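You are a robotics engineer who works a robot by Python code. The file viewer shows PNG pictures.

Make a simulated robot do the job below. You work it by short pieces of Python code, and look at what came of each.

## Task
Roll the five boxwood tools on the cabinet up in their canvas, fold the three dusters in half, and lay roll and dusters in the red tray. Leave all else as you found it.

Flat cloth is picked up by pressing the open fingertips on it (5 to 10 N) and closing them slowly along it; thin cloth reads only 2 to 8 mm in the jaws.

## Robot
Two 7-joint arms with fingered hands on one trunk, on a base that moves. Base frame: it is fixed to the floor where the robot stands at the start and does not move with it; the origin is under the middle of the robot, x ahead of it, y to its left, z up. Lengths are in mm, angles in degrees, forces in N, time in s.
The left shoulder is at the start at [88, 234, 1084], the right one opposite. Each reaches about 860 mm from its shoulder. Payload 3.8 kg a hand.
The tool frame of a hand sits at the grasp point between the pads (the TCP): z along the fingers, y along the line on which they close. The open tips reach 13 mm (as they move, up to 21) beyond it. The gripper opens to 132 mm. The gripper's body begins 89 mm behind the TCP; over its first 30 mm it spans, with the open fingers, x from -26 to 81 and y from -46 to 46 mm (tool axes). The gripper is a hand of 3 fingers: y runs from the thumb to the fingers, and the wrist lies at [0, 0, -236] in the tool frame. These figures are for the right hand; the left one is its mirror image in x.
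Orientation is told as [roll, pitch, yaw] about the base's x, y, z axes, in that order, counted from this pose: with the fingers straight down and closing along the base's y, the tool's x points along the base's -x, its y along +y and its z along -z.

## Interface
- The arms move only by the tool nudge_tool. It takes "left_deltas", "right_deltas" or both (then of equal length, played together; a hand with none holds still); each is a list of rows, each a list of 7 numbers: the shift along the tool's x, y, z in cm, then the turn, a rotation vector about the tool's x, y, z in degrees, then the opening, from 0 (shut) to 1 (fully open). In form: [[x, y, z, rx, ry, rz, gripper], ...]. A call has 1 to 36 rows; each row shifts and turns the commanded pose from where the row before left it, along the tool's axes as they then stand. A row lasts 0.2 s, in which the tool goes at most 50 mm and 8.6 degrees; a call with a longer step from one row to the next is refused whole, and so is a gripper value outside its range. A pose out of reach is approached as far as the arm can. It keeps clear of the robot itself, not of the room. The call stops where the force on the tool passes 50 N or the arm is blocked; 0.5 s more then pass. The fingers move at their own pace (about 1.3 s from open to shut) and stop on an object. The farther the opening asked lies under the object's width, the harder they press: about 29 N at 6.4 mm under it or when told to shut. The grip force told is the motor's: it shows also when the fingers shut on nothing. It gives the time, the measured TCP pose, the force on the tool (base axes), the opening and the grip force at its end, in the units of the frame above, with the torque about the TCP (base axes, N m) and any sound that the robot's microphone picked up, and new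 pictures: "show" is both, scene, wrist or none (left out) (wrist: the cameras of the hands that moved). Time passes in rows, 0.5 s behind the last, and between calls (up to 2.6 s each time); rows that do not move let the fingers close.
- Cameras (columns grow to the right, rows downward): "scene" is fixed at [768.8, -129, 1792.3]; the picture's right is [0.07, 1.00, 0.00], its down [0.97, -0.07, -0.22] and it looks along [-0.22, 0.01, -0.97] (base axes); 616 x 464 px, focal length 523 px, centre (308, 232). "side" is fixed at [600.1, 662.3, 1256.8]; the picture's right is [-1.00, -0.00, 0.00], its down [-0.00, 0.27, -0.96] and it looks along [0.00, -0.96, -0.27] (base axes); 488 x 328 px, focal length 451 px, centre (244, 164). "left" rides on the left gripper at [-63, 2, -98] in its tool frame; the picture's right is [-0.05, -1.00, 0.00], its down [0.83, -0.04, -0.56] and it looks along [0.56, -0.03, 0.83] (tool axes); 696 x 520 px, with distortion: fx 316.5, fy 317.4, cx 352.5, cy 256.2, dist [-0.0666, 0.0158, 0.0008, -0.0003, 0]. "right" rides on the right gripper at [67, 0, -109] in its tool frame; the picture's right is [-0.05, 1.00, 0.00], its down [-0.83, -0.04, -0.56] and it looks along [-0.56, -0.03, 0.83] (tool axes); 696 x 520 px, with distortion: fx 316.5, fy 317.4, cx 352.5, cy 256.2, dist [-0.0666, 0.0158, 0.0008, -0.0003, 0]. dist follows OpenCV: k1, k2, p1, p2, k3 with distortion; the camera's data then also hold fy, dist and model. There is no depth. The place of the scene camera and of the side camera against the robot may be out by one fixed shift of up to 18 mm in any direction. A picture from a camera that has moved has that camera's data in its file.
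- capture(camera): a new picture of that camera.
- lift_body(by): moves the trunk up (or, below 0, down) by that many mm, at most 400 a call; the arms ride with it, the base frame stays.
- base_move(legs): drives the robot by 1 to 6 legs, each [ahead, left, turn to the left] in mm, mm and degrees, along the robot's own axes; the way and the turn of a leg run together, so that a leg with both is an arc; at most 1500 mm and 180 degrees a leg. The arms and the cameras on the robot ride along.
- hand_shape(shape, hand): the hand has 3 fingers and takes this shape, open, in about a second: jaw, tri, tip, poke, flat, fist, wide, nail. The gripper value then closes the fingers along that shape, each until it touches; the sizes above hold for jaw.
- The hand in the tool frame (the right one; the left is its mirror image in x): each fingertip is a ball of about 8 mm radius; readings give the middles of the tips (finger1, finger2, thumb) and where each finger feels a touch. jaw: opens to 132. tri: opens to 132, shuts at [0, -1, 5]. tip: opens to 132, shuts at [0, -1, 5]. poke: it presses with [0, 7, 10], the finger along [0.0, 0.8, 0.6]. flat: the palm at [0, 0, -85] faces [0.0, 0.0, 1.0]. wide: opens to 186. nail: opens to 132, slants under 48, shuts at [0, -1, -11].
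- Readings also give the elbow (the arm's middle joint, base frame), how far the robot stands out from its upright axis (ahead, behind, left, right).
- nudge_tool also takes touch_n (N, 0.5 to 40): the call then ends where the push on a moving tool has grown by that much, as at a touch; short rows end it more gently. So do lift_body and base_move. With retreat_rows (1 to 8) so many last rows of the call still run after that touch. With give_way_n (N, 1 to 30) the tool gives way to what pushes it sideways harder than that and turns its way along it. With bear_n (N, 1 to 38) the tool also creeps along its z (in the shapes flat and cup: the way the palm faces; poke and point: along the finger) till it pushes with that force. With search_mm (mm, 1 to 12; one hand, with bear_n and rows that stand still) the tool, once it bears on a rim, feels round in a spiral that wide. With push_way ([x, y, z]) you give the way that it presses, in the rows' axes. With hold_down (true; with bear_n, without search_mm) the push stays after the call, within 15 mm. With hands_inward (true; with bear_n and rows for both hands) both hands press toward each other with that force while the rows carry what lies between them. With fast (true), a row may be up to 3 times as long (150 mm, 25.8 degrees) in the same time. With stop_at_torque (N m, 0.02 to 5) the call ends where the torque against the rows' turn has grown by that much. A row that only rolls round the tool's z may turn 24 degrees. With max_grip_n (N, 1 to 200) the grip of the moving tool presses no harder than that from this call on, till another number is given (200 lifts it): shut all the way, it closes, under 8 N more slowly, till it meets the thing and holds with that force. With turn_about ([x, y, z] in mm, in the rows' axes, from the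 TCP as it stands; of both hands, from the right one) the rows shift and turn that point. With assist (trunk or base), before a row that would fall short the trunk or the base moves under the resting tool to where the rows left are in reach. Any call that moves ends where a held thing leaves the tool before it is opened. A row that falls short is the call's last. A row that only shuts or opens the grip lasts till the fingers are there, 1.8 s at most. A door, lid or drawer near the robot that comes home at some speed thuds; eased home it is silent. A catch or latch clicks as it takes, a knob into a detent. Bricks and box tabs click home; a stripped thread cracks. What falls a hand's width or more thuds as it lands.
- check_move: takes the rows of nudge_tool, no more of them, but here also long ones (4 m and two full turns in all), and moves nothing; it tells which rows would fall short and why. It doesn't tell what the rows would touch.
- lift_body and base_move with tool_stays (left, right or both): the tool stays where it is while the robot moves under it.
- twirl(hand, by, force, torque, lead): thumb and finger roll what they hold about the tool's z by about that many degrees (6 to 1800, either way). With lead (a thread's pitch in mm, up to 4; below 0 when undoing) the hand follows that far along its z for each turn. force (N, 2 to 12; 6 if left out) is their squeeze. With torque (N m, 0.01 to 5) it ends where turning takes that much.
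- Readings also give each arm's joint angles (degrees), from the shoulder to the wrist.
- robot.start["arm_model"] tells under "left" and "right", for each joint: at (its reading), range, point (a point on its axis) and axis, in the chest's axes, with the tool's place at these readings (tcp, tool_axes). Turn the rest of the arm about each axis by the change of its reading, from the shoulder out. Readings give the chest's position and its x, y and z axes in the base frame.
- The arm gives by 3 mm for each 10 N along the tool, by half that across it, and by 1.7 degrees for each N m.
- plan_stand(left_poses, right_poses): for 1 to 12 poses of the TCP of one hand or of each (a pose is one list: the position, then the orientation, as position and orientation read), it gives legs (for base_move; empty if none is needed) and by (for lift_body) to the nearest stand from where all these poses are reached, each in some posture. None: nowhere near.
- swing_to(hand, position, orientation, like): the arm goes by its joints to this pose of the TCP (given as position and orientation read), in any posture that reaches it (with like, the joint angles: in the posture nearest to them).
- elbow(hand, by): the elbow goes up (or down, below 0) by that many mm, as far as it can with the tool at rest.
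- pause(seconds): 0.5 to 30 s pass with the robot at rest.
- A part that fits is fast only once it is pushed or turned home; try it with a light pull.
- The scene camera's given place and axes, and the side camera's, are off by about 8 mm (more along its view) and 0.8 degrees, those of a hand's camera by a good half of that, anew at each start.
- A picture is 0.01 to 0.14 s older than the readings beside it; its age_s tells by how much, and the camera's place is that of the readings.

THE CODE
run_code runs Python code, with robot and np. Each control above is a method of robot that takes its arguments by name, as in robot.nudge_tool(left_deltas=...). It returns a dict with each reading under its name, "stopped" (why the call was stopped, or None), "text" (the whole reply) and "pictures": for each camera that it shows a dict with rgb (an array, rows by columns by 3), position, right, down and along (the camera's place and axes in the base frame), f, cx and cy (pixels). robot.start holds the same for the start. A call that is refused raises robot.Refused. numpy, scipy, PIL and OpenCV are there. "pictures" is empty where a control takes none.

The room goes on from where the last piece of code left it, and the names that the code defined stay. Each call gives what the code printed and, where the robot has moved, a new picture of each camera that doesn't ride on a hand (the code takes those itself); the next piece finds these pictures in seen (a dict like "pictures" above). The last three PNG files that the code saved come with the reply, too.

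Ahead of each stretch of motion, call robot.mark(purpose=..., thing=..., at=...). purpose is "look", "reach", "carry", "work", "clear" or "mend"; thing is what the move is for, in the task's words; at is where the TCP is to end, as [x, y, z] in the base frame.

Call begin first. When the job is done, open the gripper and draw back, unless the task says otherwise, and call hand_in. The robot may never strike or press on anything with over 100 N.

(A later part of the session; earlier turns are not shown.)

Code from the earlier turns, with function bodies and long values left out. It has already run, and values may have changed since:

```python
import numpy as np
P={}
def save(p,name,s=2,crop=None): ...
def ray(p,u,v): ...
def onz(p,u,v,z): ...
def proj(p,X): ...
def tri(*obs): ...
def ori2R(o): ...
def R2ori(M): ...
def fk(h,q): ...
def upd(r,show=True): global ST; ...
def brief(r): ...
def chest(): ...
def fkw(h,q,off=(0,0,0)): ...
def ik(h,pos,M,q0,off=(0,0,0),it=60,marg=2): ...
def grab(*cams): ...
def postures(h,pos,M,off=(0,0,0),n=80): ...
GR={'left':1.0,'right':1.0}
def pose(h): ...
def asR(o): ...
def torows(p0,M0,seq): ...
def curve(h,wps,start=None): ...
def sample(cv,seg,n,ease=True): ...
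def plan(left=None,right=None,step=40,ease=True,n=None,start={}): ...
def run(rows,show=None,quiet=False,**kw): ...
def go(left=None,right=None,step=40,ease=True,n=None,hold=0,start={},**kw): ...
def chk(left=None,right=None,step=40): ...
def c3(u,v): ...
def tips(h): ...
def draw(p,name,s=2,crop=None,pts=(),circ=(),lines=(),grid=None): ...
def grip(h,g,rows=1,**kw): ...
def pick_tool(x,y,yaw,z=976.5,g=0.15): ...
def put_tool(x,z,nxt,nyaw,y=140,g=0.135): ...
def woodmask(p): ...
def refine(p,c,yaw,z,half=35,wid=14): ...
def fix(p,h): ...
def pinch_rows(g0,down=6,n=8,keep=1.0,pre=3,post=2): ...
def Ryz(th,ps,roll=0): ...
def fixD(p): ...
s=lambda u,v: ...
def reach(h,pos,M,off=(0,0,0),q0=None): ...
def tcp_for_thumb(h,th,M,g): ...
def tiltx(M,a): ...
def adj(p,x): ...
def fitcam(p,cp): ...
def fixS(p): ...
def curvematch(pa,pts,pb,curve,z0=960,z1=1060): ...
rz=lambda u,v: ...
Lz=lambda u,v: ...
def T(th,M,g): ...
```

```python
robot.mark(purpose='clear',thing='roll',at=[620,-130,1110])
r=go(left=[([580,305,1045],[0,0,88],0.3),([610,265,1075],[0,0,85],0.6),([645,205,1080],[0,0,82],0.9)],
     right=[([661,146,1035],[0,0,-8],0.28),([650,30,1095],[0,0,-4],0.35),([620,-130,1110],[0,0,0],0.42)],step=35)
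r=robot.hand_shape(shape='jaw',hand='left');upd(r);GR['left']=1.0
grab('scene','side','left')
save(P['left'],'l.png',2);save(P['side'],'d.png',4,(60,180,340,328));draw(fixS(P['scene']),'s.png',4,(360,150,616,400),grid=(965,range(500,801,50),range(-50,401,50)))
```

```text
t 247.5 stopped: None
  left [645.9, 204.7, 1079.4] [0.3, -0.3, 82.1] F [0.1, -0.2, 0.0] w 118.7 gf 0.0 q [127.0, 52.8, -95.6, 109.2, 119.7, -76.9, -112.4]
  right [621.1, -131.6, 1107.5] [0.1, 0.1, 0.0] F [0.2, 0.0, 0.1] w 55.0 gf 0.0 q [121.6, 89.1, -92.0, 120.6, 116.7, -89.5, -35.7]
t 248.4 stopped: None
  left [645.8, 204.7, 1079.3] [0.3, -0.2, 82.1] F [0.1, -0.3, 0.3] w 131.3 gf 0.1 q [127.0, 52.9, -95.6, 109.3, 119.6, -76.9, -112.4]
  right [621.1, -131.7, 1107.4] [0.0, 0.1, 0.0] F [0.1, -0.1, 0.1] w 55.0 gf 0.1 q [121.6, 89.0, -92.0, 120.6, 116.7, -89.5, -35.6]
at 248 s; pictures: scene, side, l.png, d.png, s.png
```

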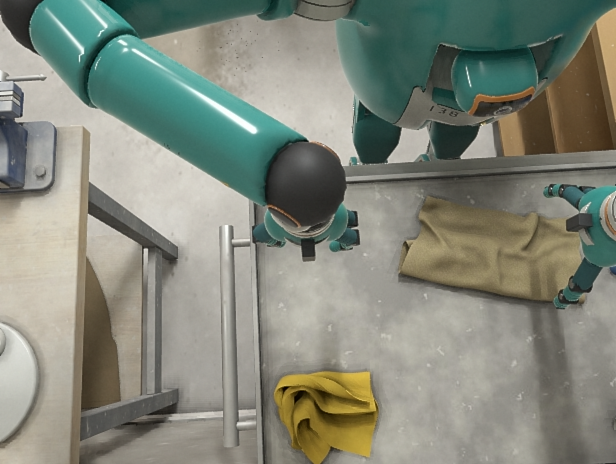

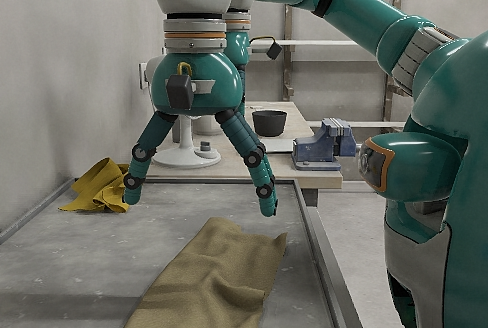

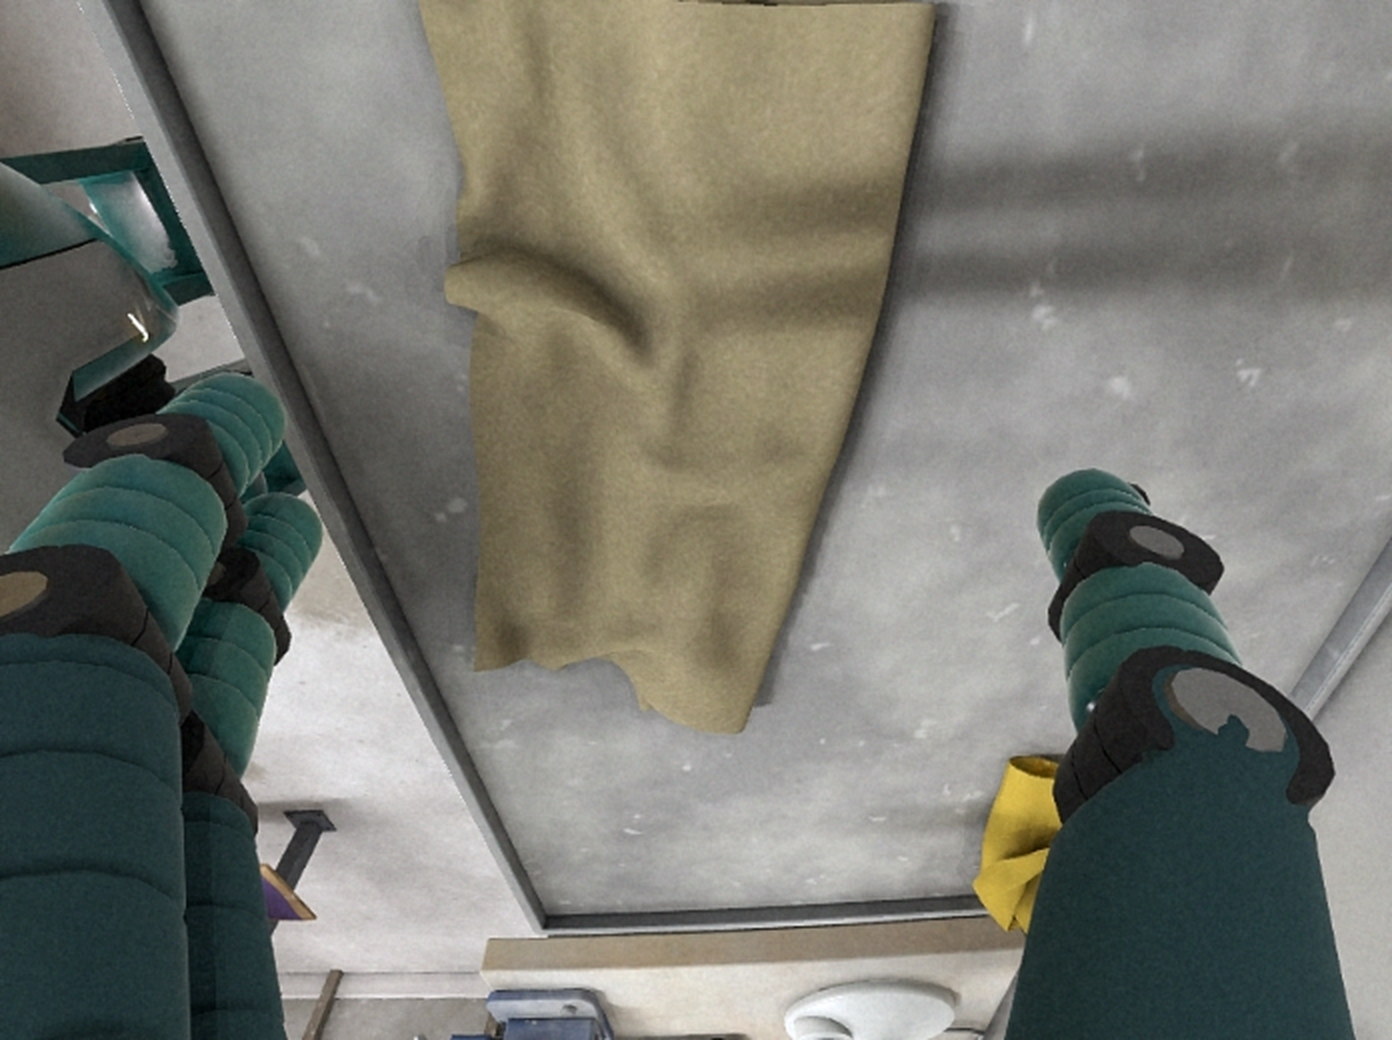

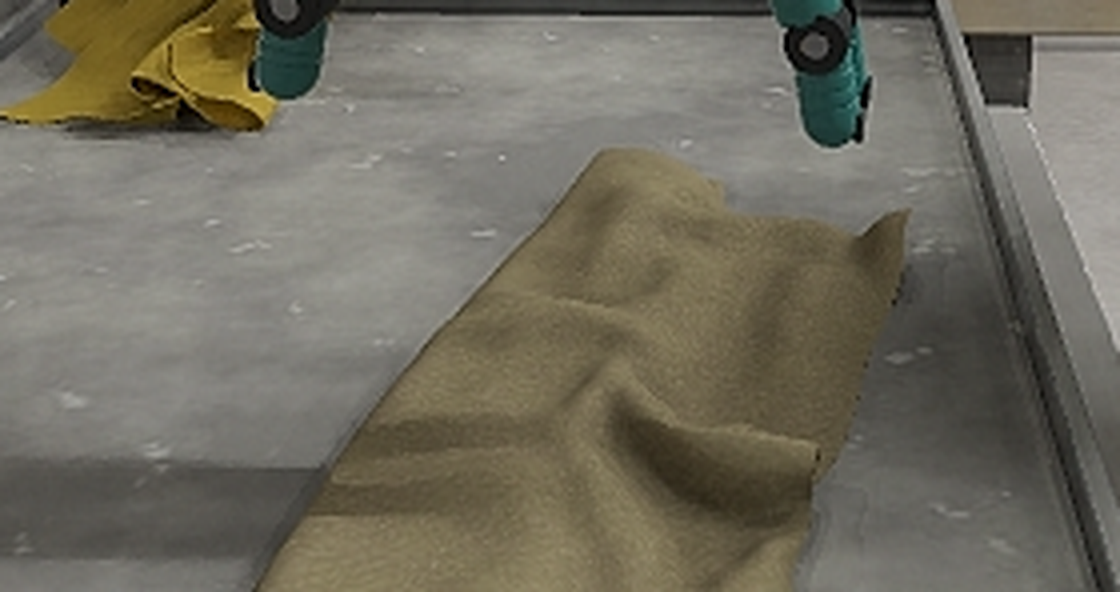

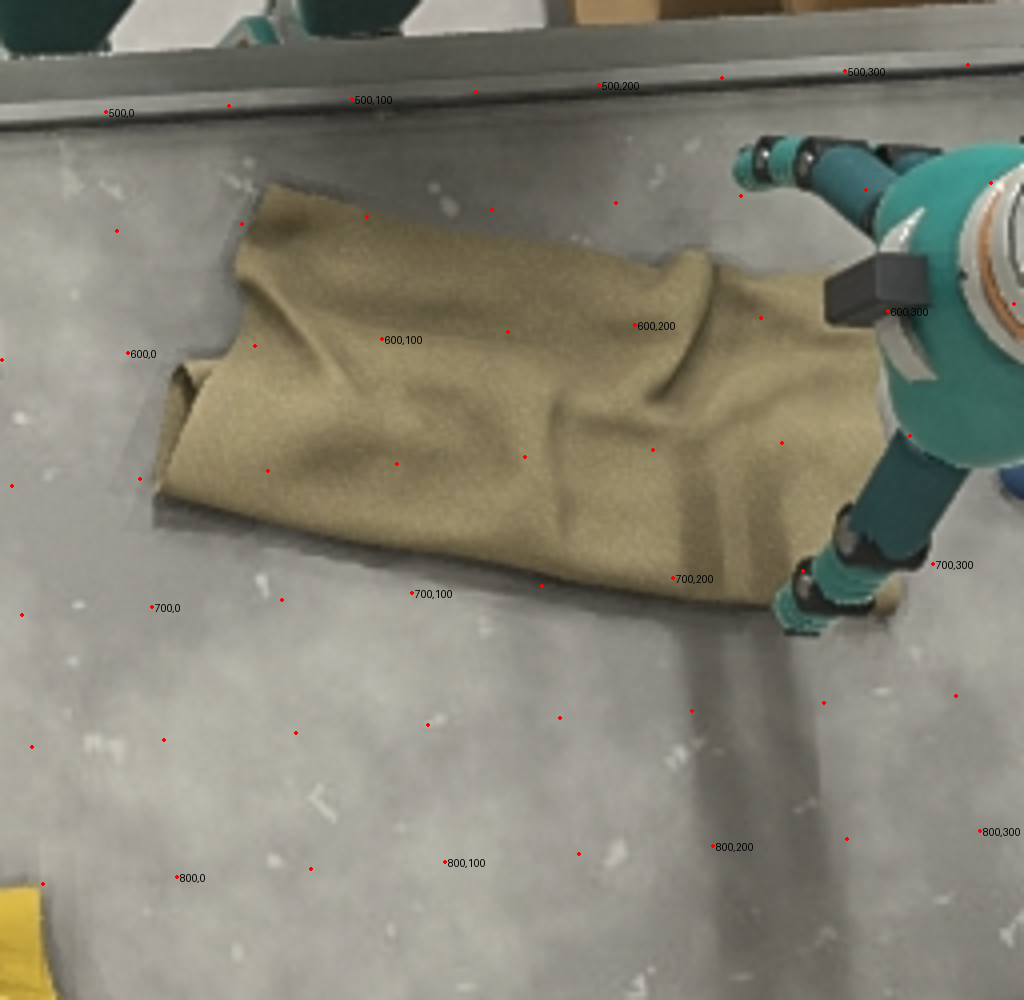

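```python
robot.mark(purpose='reach',thing='roll',at=[665,150,974])
r=go(left=[([662,160,1035],[0,0,81],0.65),([665,150,995],[0,0,81],0.58)],step=28,show='wrist',max_grip_n=25)
save(P['left'],'l0.png',2)
r=go(left=[([665,150,970],[0,0,81],0.58)],step=6,ease=False,touch_n=3,show='wrist')
print(tips('left'))
save(P['left'],'l.png',2);grab('side');save(P['side'],'d.png',4,(60,180,340,328))
```

```text
t 249.9 stopped: None
  left [665.9, 150.6, 995.0] [-0.1, -0.3, 81.2] F [-0.1, -0.6, 0.1] w 80.7 gf 1.5 q [119.9, 39.7, -99.0, 102.5, 112.0, -68.8, -109.0]
  right [621.0, -131.7, 1107.6] [0.0, 0.1, 0.0] F [0.1, -0.1, 0.2] w 55.0 gf 0.0 q [121.4, 88.8, -92.1, 120.5, 116.6, -89.3, -35.7]
t 251.3 stopped: stopped in row 4 (left hand): the force on the tool changed by as much as was asked; the commanded pose now lies on the row's line, as far along as the tool got
  left [665.4, 150.4, 981.6] [-0.1, 0.2, 81.2] F [0.0, 0.1, 0.1] w 76.6 gf 0.0 q [118.3, 39.5, -99.3, 103.0, 110.3, -67.5, -108.4]
  right [621.0, -131.7, 1107.4] [0.0, 0.1, 0.0] F [0.1, -0.2, 0.2] w 55.0 gf 0.1 q [121.3, 88.8, -92.1, 120.5, 116.6, -89.3, -35.7]
[[620.73434802 169.03335031 976.07751963]
 [618.65249869 145.77718496 975.86147207]
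 [713.04497064 142.40142819 977.18642751]]
at 251 s; pictures: scene, side, l0.png, l.png, d.png
```

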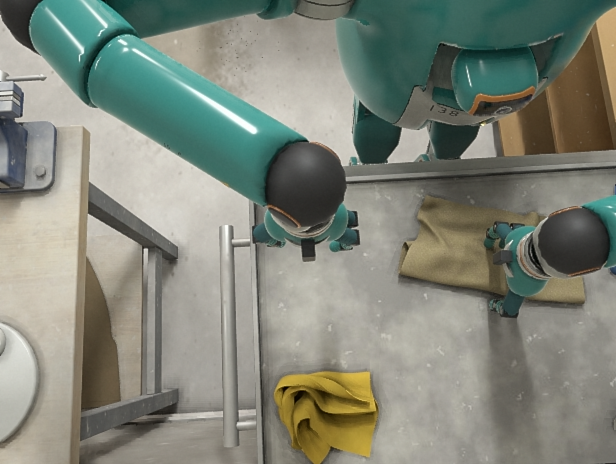

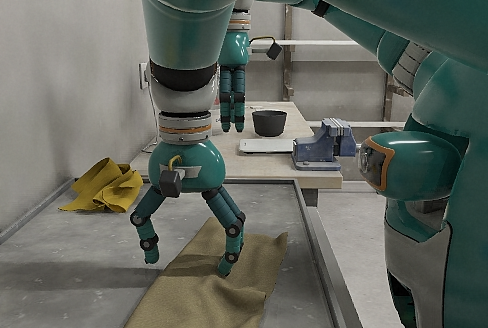

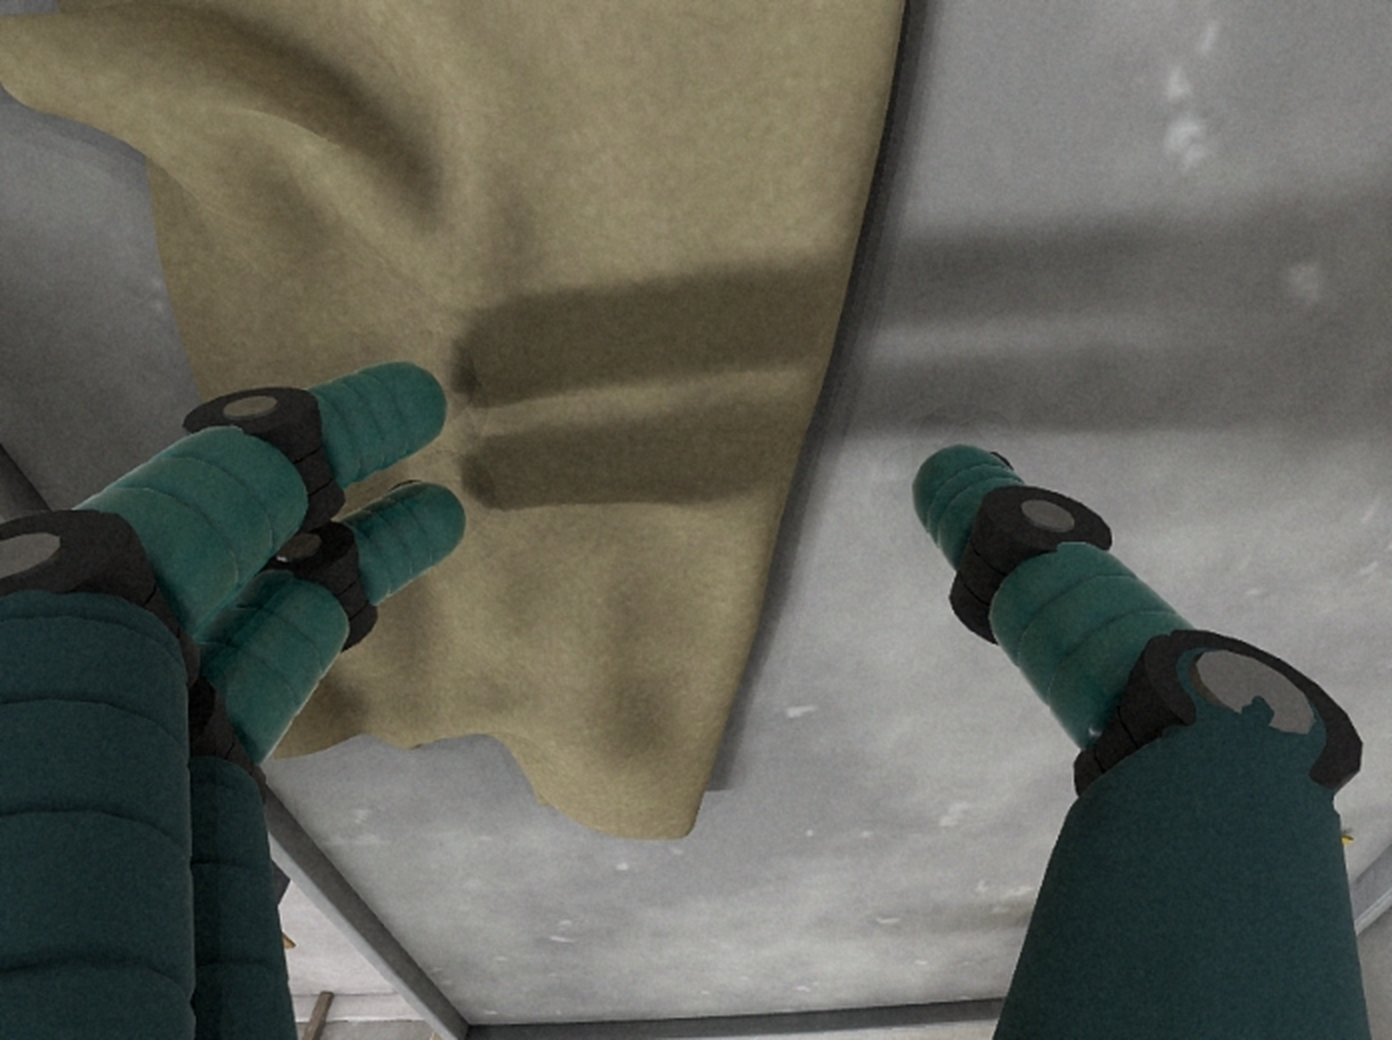

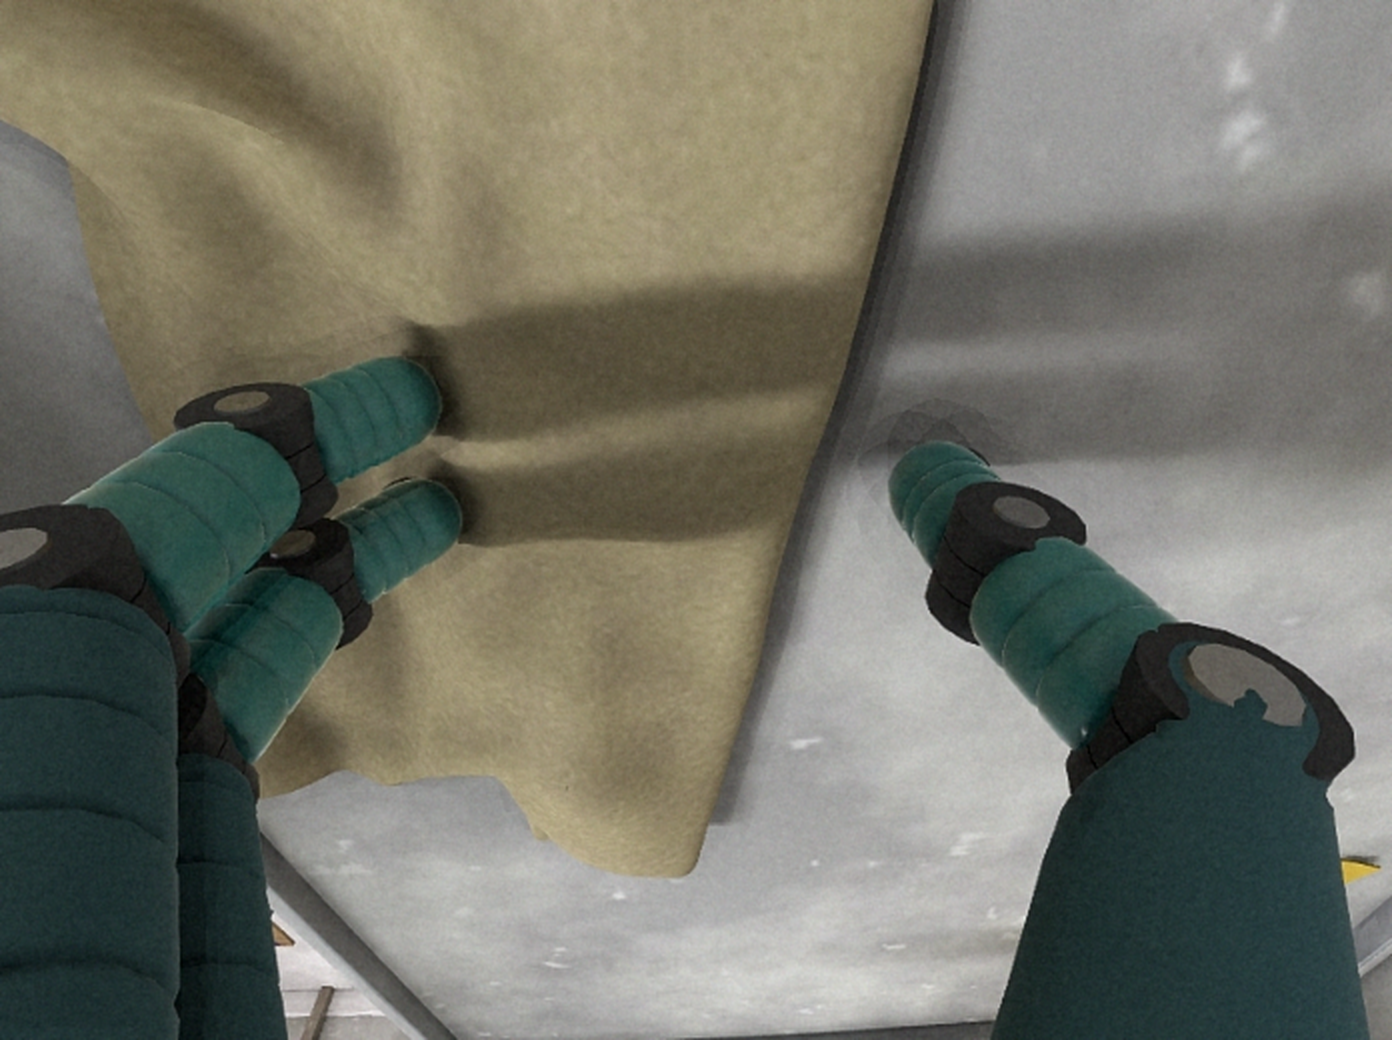

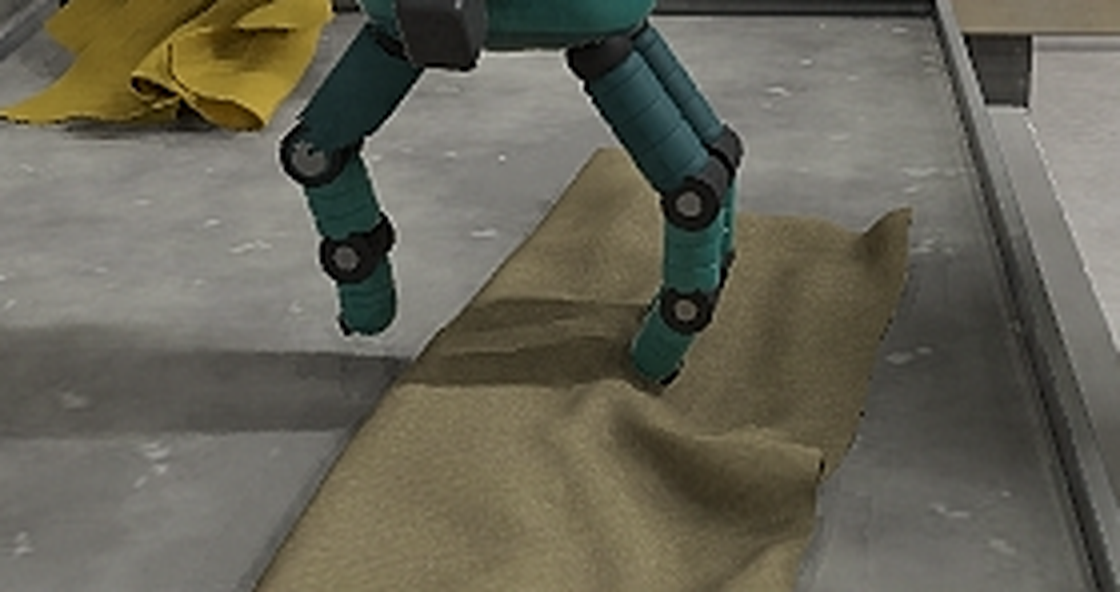

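```python
robot.mark(purpose='reach',thing='roll',at=[662,151,976])
M=Ryz(5,81)
r=go(left=[([662,151,975.5],M,0.56)],n=3,ease=False,touch_n=7)
print(tips('left'))
r=run({'left':[[0,0,0,0,0,0,g] for g in np.linspace(0.53,0.32,8)]},show='wrist')
print(tips('left'))
save(P['left'],'l.png',2);grab('side');save(P['side'],'d.png',4,(60,180,340,328))
print(r['text'])
```

```text
t 252.4 stopped: None
  left [661.4, 150.6, 976.0] [4.9, 0.6, 80.8] F [-0.1, 0.0, 0.1] w 71.8 gf 0.0 q [116.0, 38.4, -98.1, 99.1, 114.4, -70.5, -112.9]
  right [621.1, -131.7, 1107.4] [0.0, 0.1, 0.0] F [0.1, -0.1, 0.1] w 55.0 gf 0.0 q [121.3, 88.8, -92.1, 120.5, 116.6, -89.3, -35.7]
[[620.23795354 170.31863999 974.39963495]
 [616.43661011 145.7089302  974.44404179]
 [705.51368114 143.37296497 968.25383317]]
t 254.6 stopped: None
  left [662.0, 150.2, 979.5] [5.0, 0.7, 80.7] F [0.7, 0.4, 8.3] w 48.8 gf 24.8 q [116.1, 38.5, -97.9, 98.8, 114.8, -70.9, -113.3]
  right [620.9, -131.7, 1107.2] [0.0, 0.1, 0.0] F [0.0, -0.1, 0.2] w 55.0 gf 0.1 q [121.3, 88.8, -92.2, 120.5, 116.6, -89.3, -35.7]
[[629.72033383 168.23336331 977.77056089]
 [626.01366195 143.91053482 977.74611824]
 [690.00482453 145.75241853 974.30684851]]
time: 254.6
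left_position: [662.0, 150.2, 979.5]
left_orientation: [5.0, 0.7, 80.7]
left_contact_force: [0.7, 0.4, 8.3]
left_mean force: [-0.23, 0.14, 4.67]
left_torque: [0.02, 0.12, -0.06]
left_grip_width: 48.8
left_finger_force: 24.8
left_shape: jaw
left_fingertips: [[-12.6, 34.5, 4.6], [12.0, 34.2, 4.9], [-0.2, -28.7, 2.7]]
left_touch: [[-8.2, 34.9, 13.6], [15.6, 35.0, 14.0], [-0.1, -24.3, 5.1]]
left_joint angles: [116.1, 38.5, -97.9, 98.8, 114.8, -70.9, -113.3]
left_elbow: [596.0, 419.9, 1309.0]
right_position: [620.9, -131.7, 1107.2]
right_orientation: [0.0, 0.1, 0.0]
right_contact_force: [0.0, -0.1, 0.2]
right_mean force: [0.03, -0.16, 0.16]
right_torque: [0.03, -0.01, 0.0]
right_grip_width: 55.0
right_finger_force: 0.1
right_shape: jaw
right_fingertips: [[12.1, 36.1, 4.9], [-12.5, 36.0, 5.1], [0.5, -36.1, 2.7]]
right_joint angles: [121.3, 88.8, -92.2, 120.5, 116.6, -89.3, -35.7]
right_elbow: [426.0, -358.1, 1333.9]
left joints allow a turn about the tool's z of: [60.0, -320.0]
trunk travel left (down, up): [-475.0, 7.0]
robot x, y, heading: [262.9, 141.2, -0.2]
stands out: [470.0, 280.0, 350.0, 570.0]
chest position: [251.6, 139.6, 1178.4]
chest axes: [[0.9881, -0.0014, -0.1538], [0.0014, 1.0, 0.0], [0.1538, -0.0002, 0.9881]]
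at 256 s; pictures: scene, side, l.png, d.png
```

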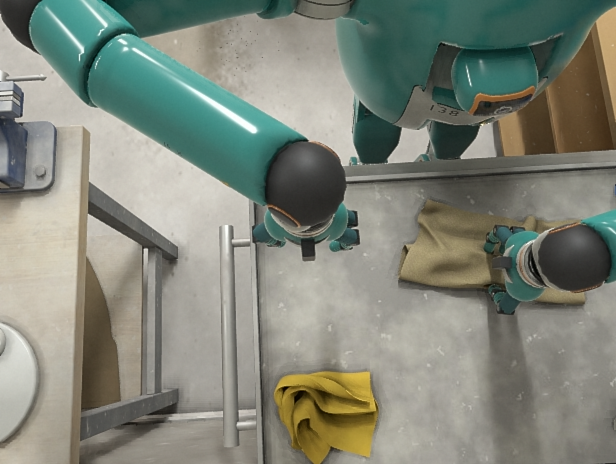

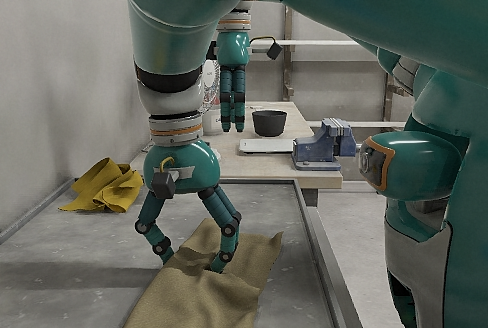

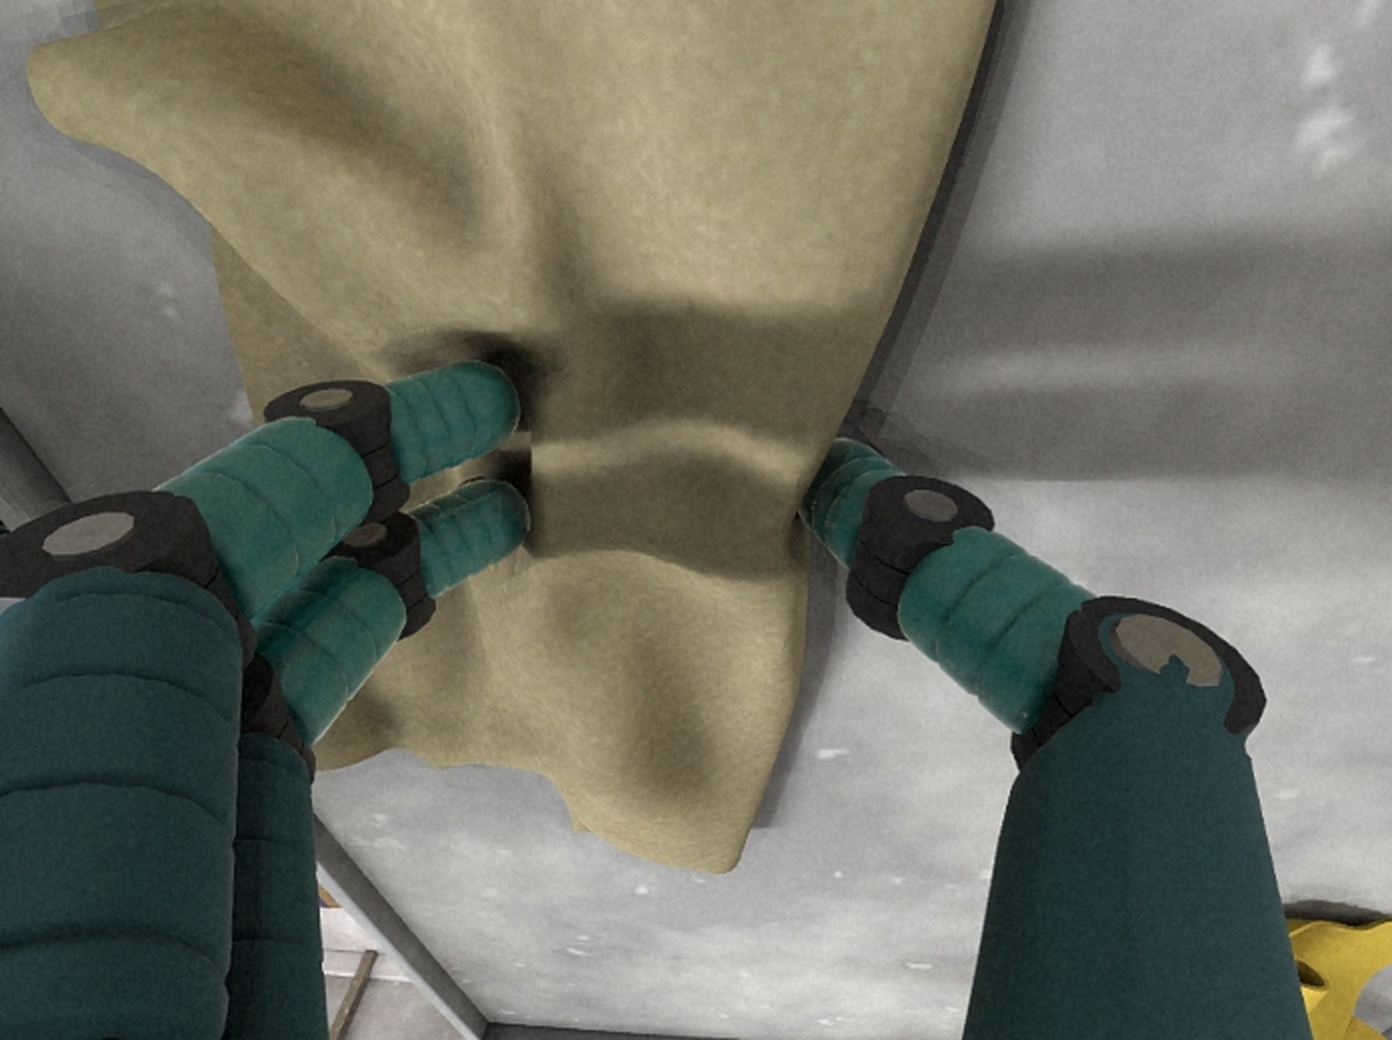

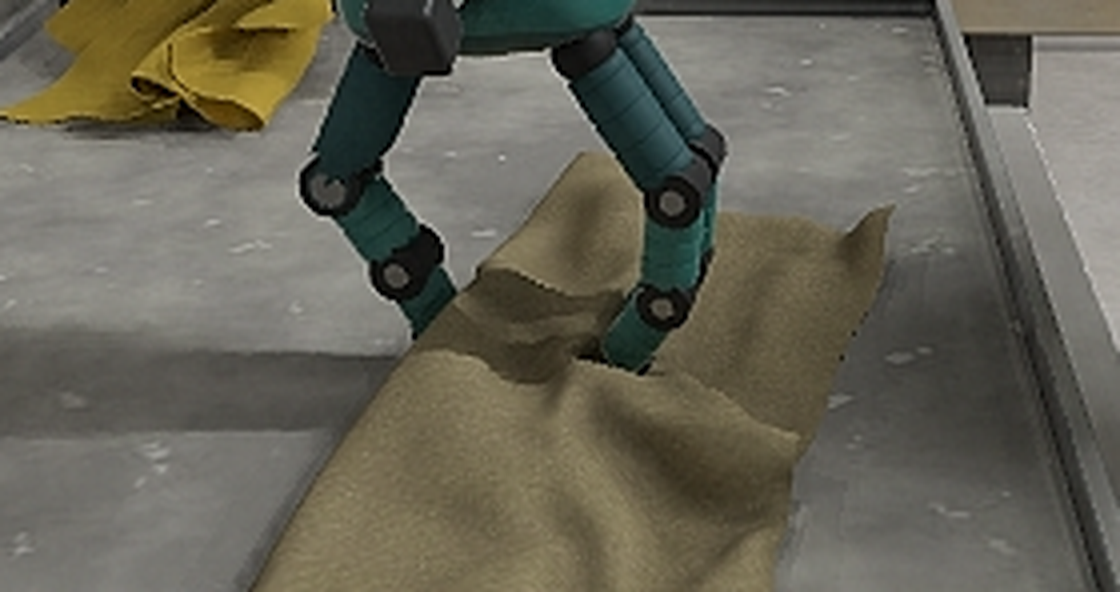

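```python
robot.mark(purpose='mend',thing='roll',at=[652,152,974])
r=go(left=[([660,151,986],Ryz(4,81),0.42),([654,152,990],Ryz(2,81),0.66),([651,152,984],Ryz(0,81),0.72)],n=7)
r=go(left=[([651,152,969],Ryz(0,81),0.72)],step=5,ease=False,touch_n=3,show='wrist')
print(tips('left'));print([l for l in r['text'].split('\n') if 'touch' in l])
save(P['left'],'l.png',2);grab('side');save(P['side'],'d.png',4,(60,180,340,328))
```

```text
t 257.7 stopped: None
  left [650.3, 152.4, 980.9] [0.1, -0.1, 81.2] F [-0.1, 0.1, 0.2] w 93.8 gf 0.0 q [118.4, 40.1, -98.8, 106.1, 109.6, -67.6, -105.7]
  right [621.1, -131.8, 1107.6] [0.0, 0.1, 0.0] F [0.0, 0.0, 0.3] w 55.0 gf 0.1 q [121.4, 88.9, -92.1, 120.5, 116.6, -89.4, -35.7]
t 259.0 stopped: stopped in row 3 (left hand): the force on the tool changed by as much as was asked; the commanded pose now lies on the row's line, as far along as the tool got
  left [651.2, 152.0, 971.7] [0.3, -0.1, 81.1] F [-0.1, -0.1, 0.2] w 95.0 gf 0.0 q [118.1, 39.3, -100.0, 105.8, 109.2, -66.3, -105.9]
  right [620.6, -131.6, 1107.9] [0.0, 0.1, 0.0] F [-0.1, 0.0, 0.1] w 55.0 gf 0.0 q [121.4, 88.8, -92.1, 120.5, 116.6, -89.4, -35.7]
[[598.07871225 172.9799125  966.61354159]
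 [594.70337628 148.80956789 967.46884749]
 [707.00041609 143.26912363 967.60422637]]
[]
at 259 s; pictures: scene, side, l.png, d.png
```

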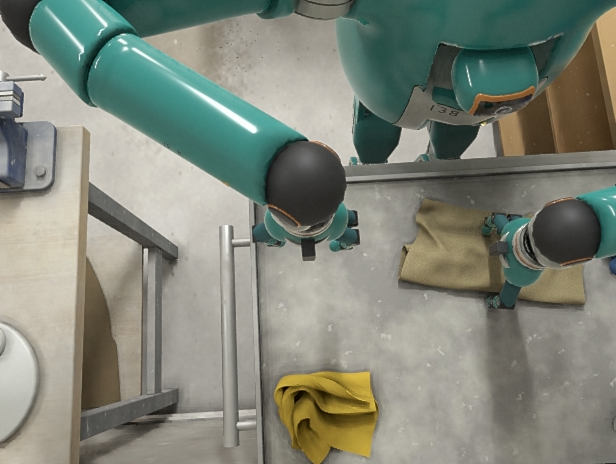

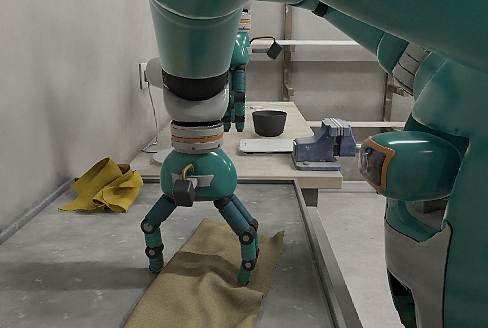

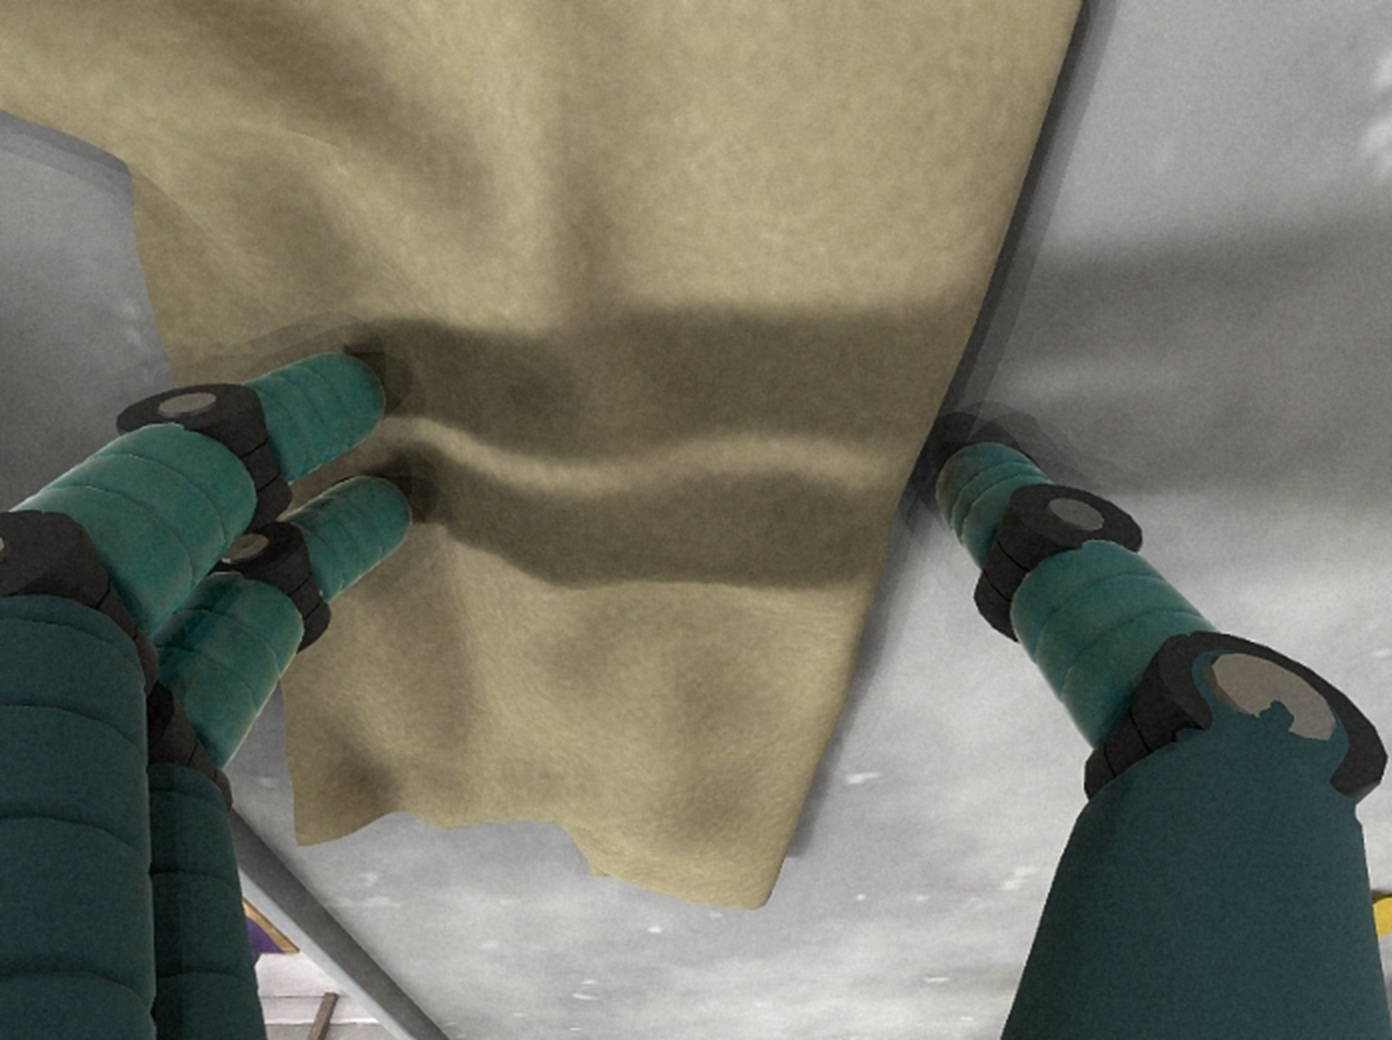

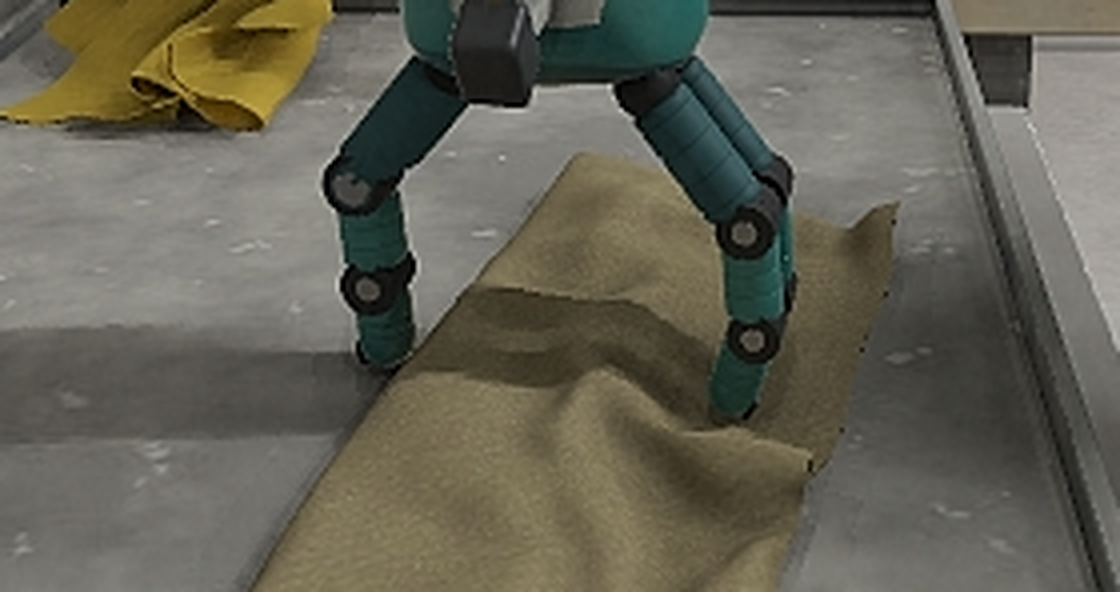

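```python
robot.mark(purpose='reach',thing='roll',at=[653,152,973])
rows=[[0,0,-0.1,0,0,0,0.68]]+[[0,-0.02,0,0,0,0,g] for g in np.linspace(0.63,0.25,11)]
r=run({'left':rows},show='wrist',max_grip_n=29)
print(tips('left'));print([l for l in r['text'].split('\n') if 'touch' in l or 'left_fingert' in l])
save(P['left'],'l.png',2);grab('side');save(P['side'],'d.png',4,(60,180,340,328))
```

```text
t 262.8 stopped: None
  left [653.3, 151.4, 973.9] [0.2, -0.1, 81.2] F [-1.1, 0.2, 4.1] w 54.1 gf 29.5 q [118.2, 39.4, -99.8, 105.3, 109.4, -66.6, -106.2]
  right [620.4, -131.6, 1107.5] [0.0, 0.1, 0.0] F [0.3, -0.2, 0.1] w 55.0 gf 0.1 q [121.3, 88.8, -92.1, 120.5, 116.6, -89.4, -35.7]
[[620.5097697  169.13368873 969.04437636]
 [616.84097952 145.41421079 969.90248163]
 [688.1903514  146.10521859 970.87697681]]
['left_fingertips: [[-12.5, 35.1, 5.0], [11.5, 35.1, 4.1], [-0.1, -35.3, 2.9]]', 'left_touch: [[-11.0, 30.4, 5.0], [11.8, 29.9, 4.5], [0.1, -30.3, 3.2]]']
at 263 s; pictures: scene, side, l.png, d.png
```

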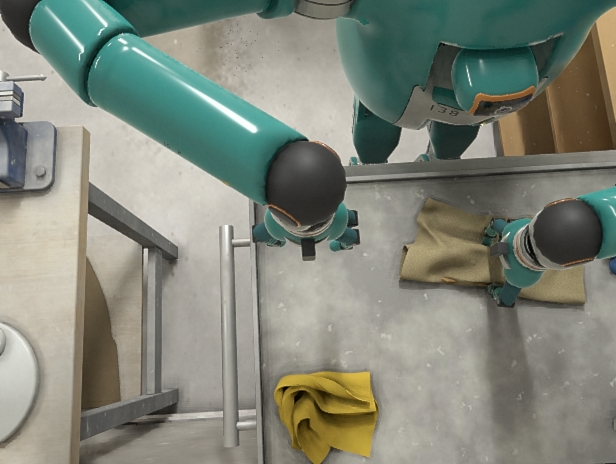

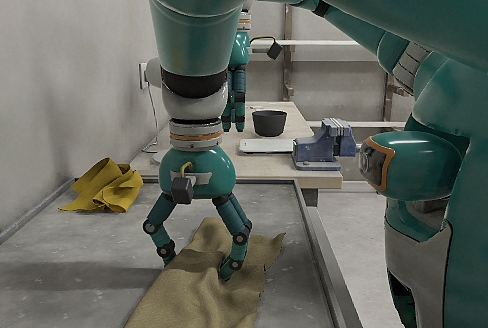

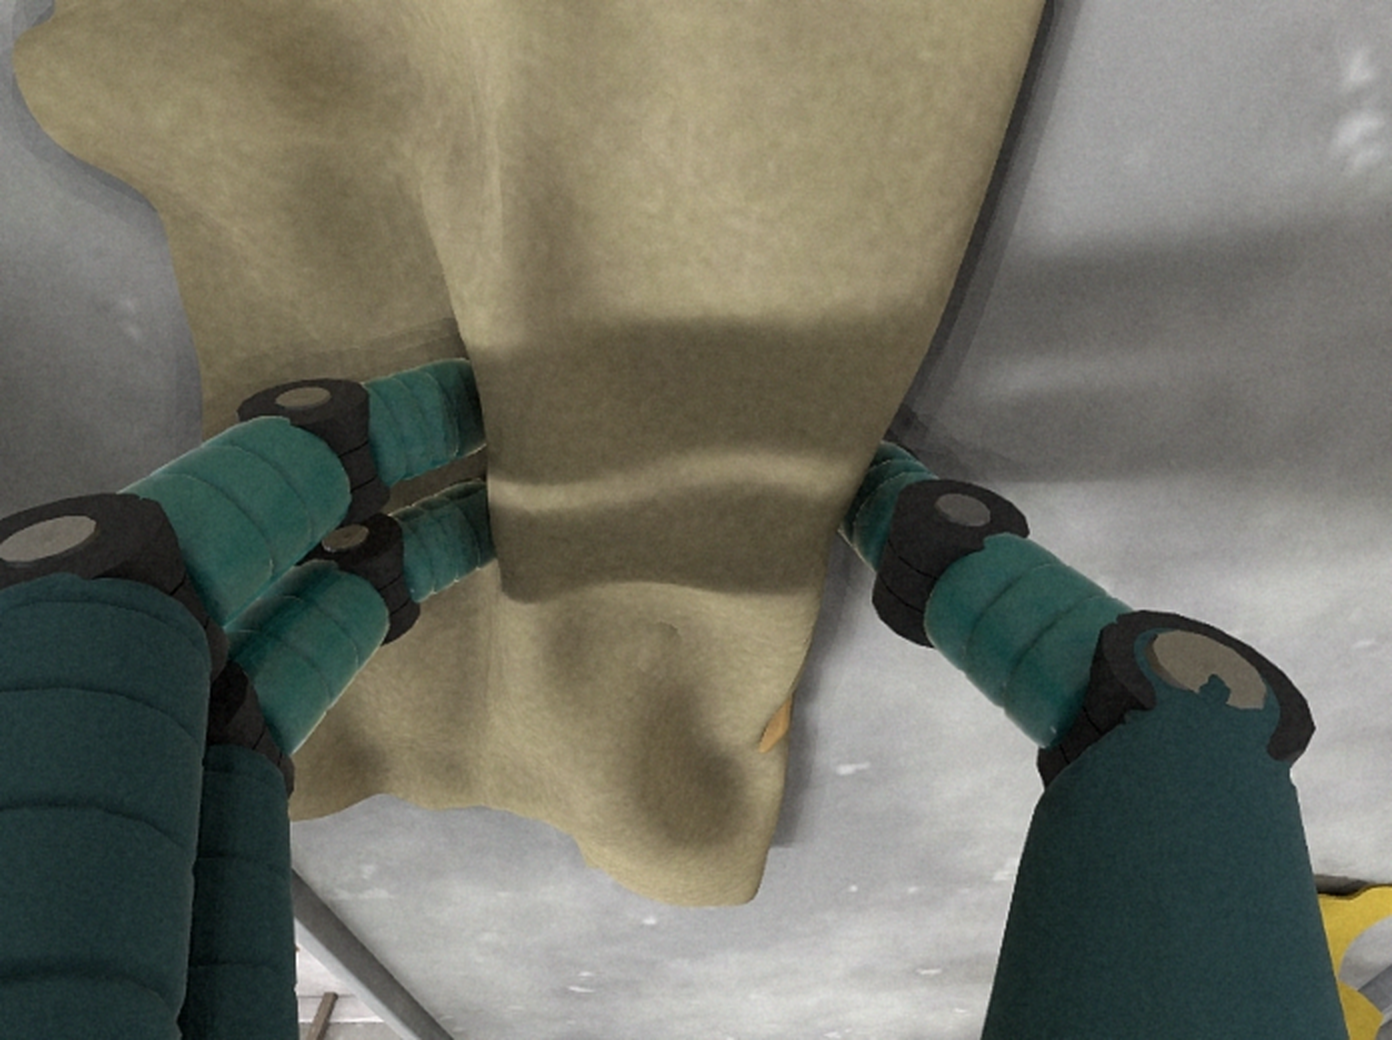

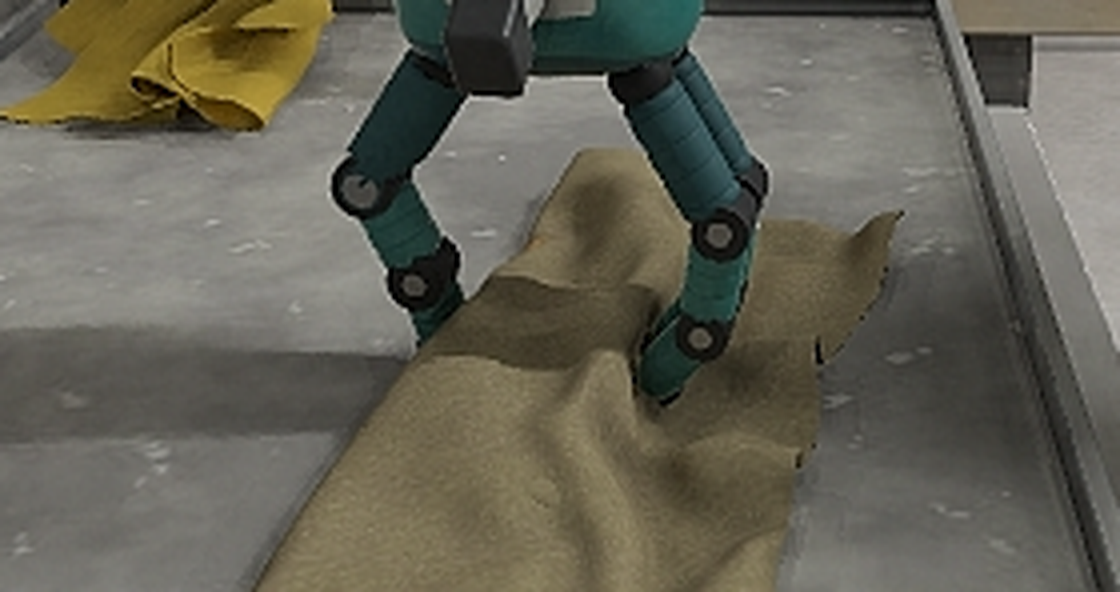

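```python
grab('scene','left','right')
save(P['left'],'l.png',6,(300,280,460,470));draw(fixS(P['scene']),'s.png',8,(390,190,520,310),grid=(970,range(500,801,25),range(-50,401,25)));save(P['right'],'r.png',2)
print(onz(fix(P['left'],'left'),388,365,968))
```

```text
[668.5179122   79.24735864 968.        ]
at 263 s; pictures: l.png, s.png, r.png
```

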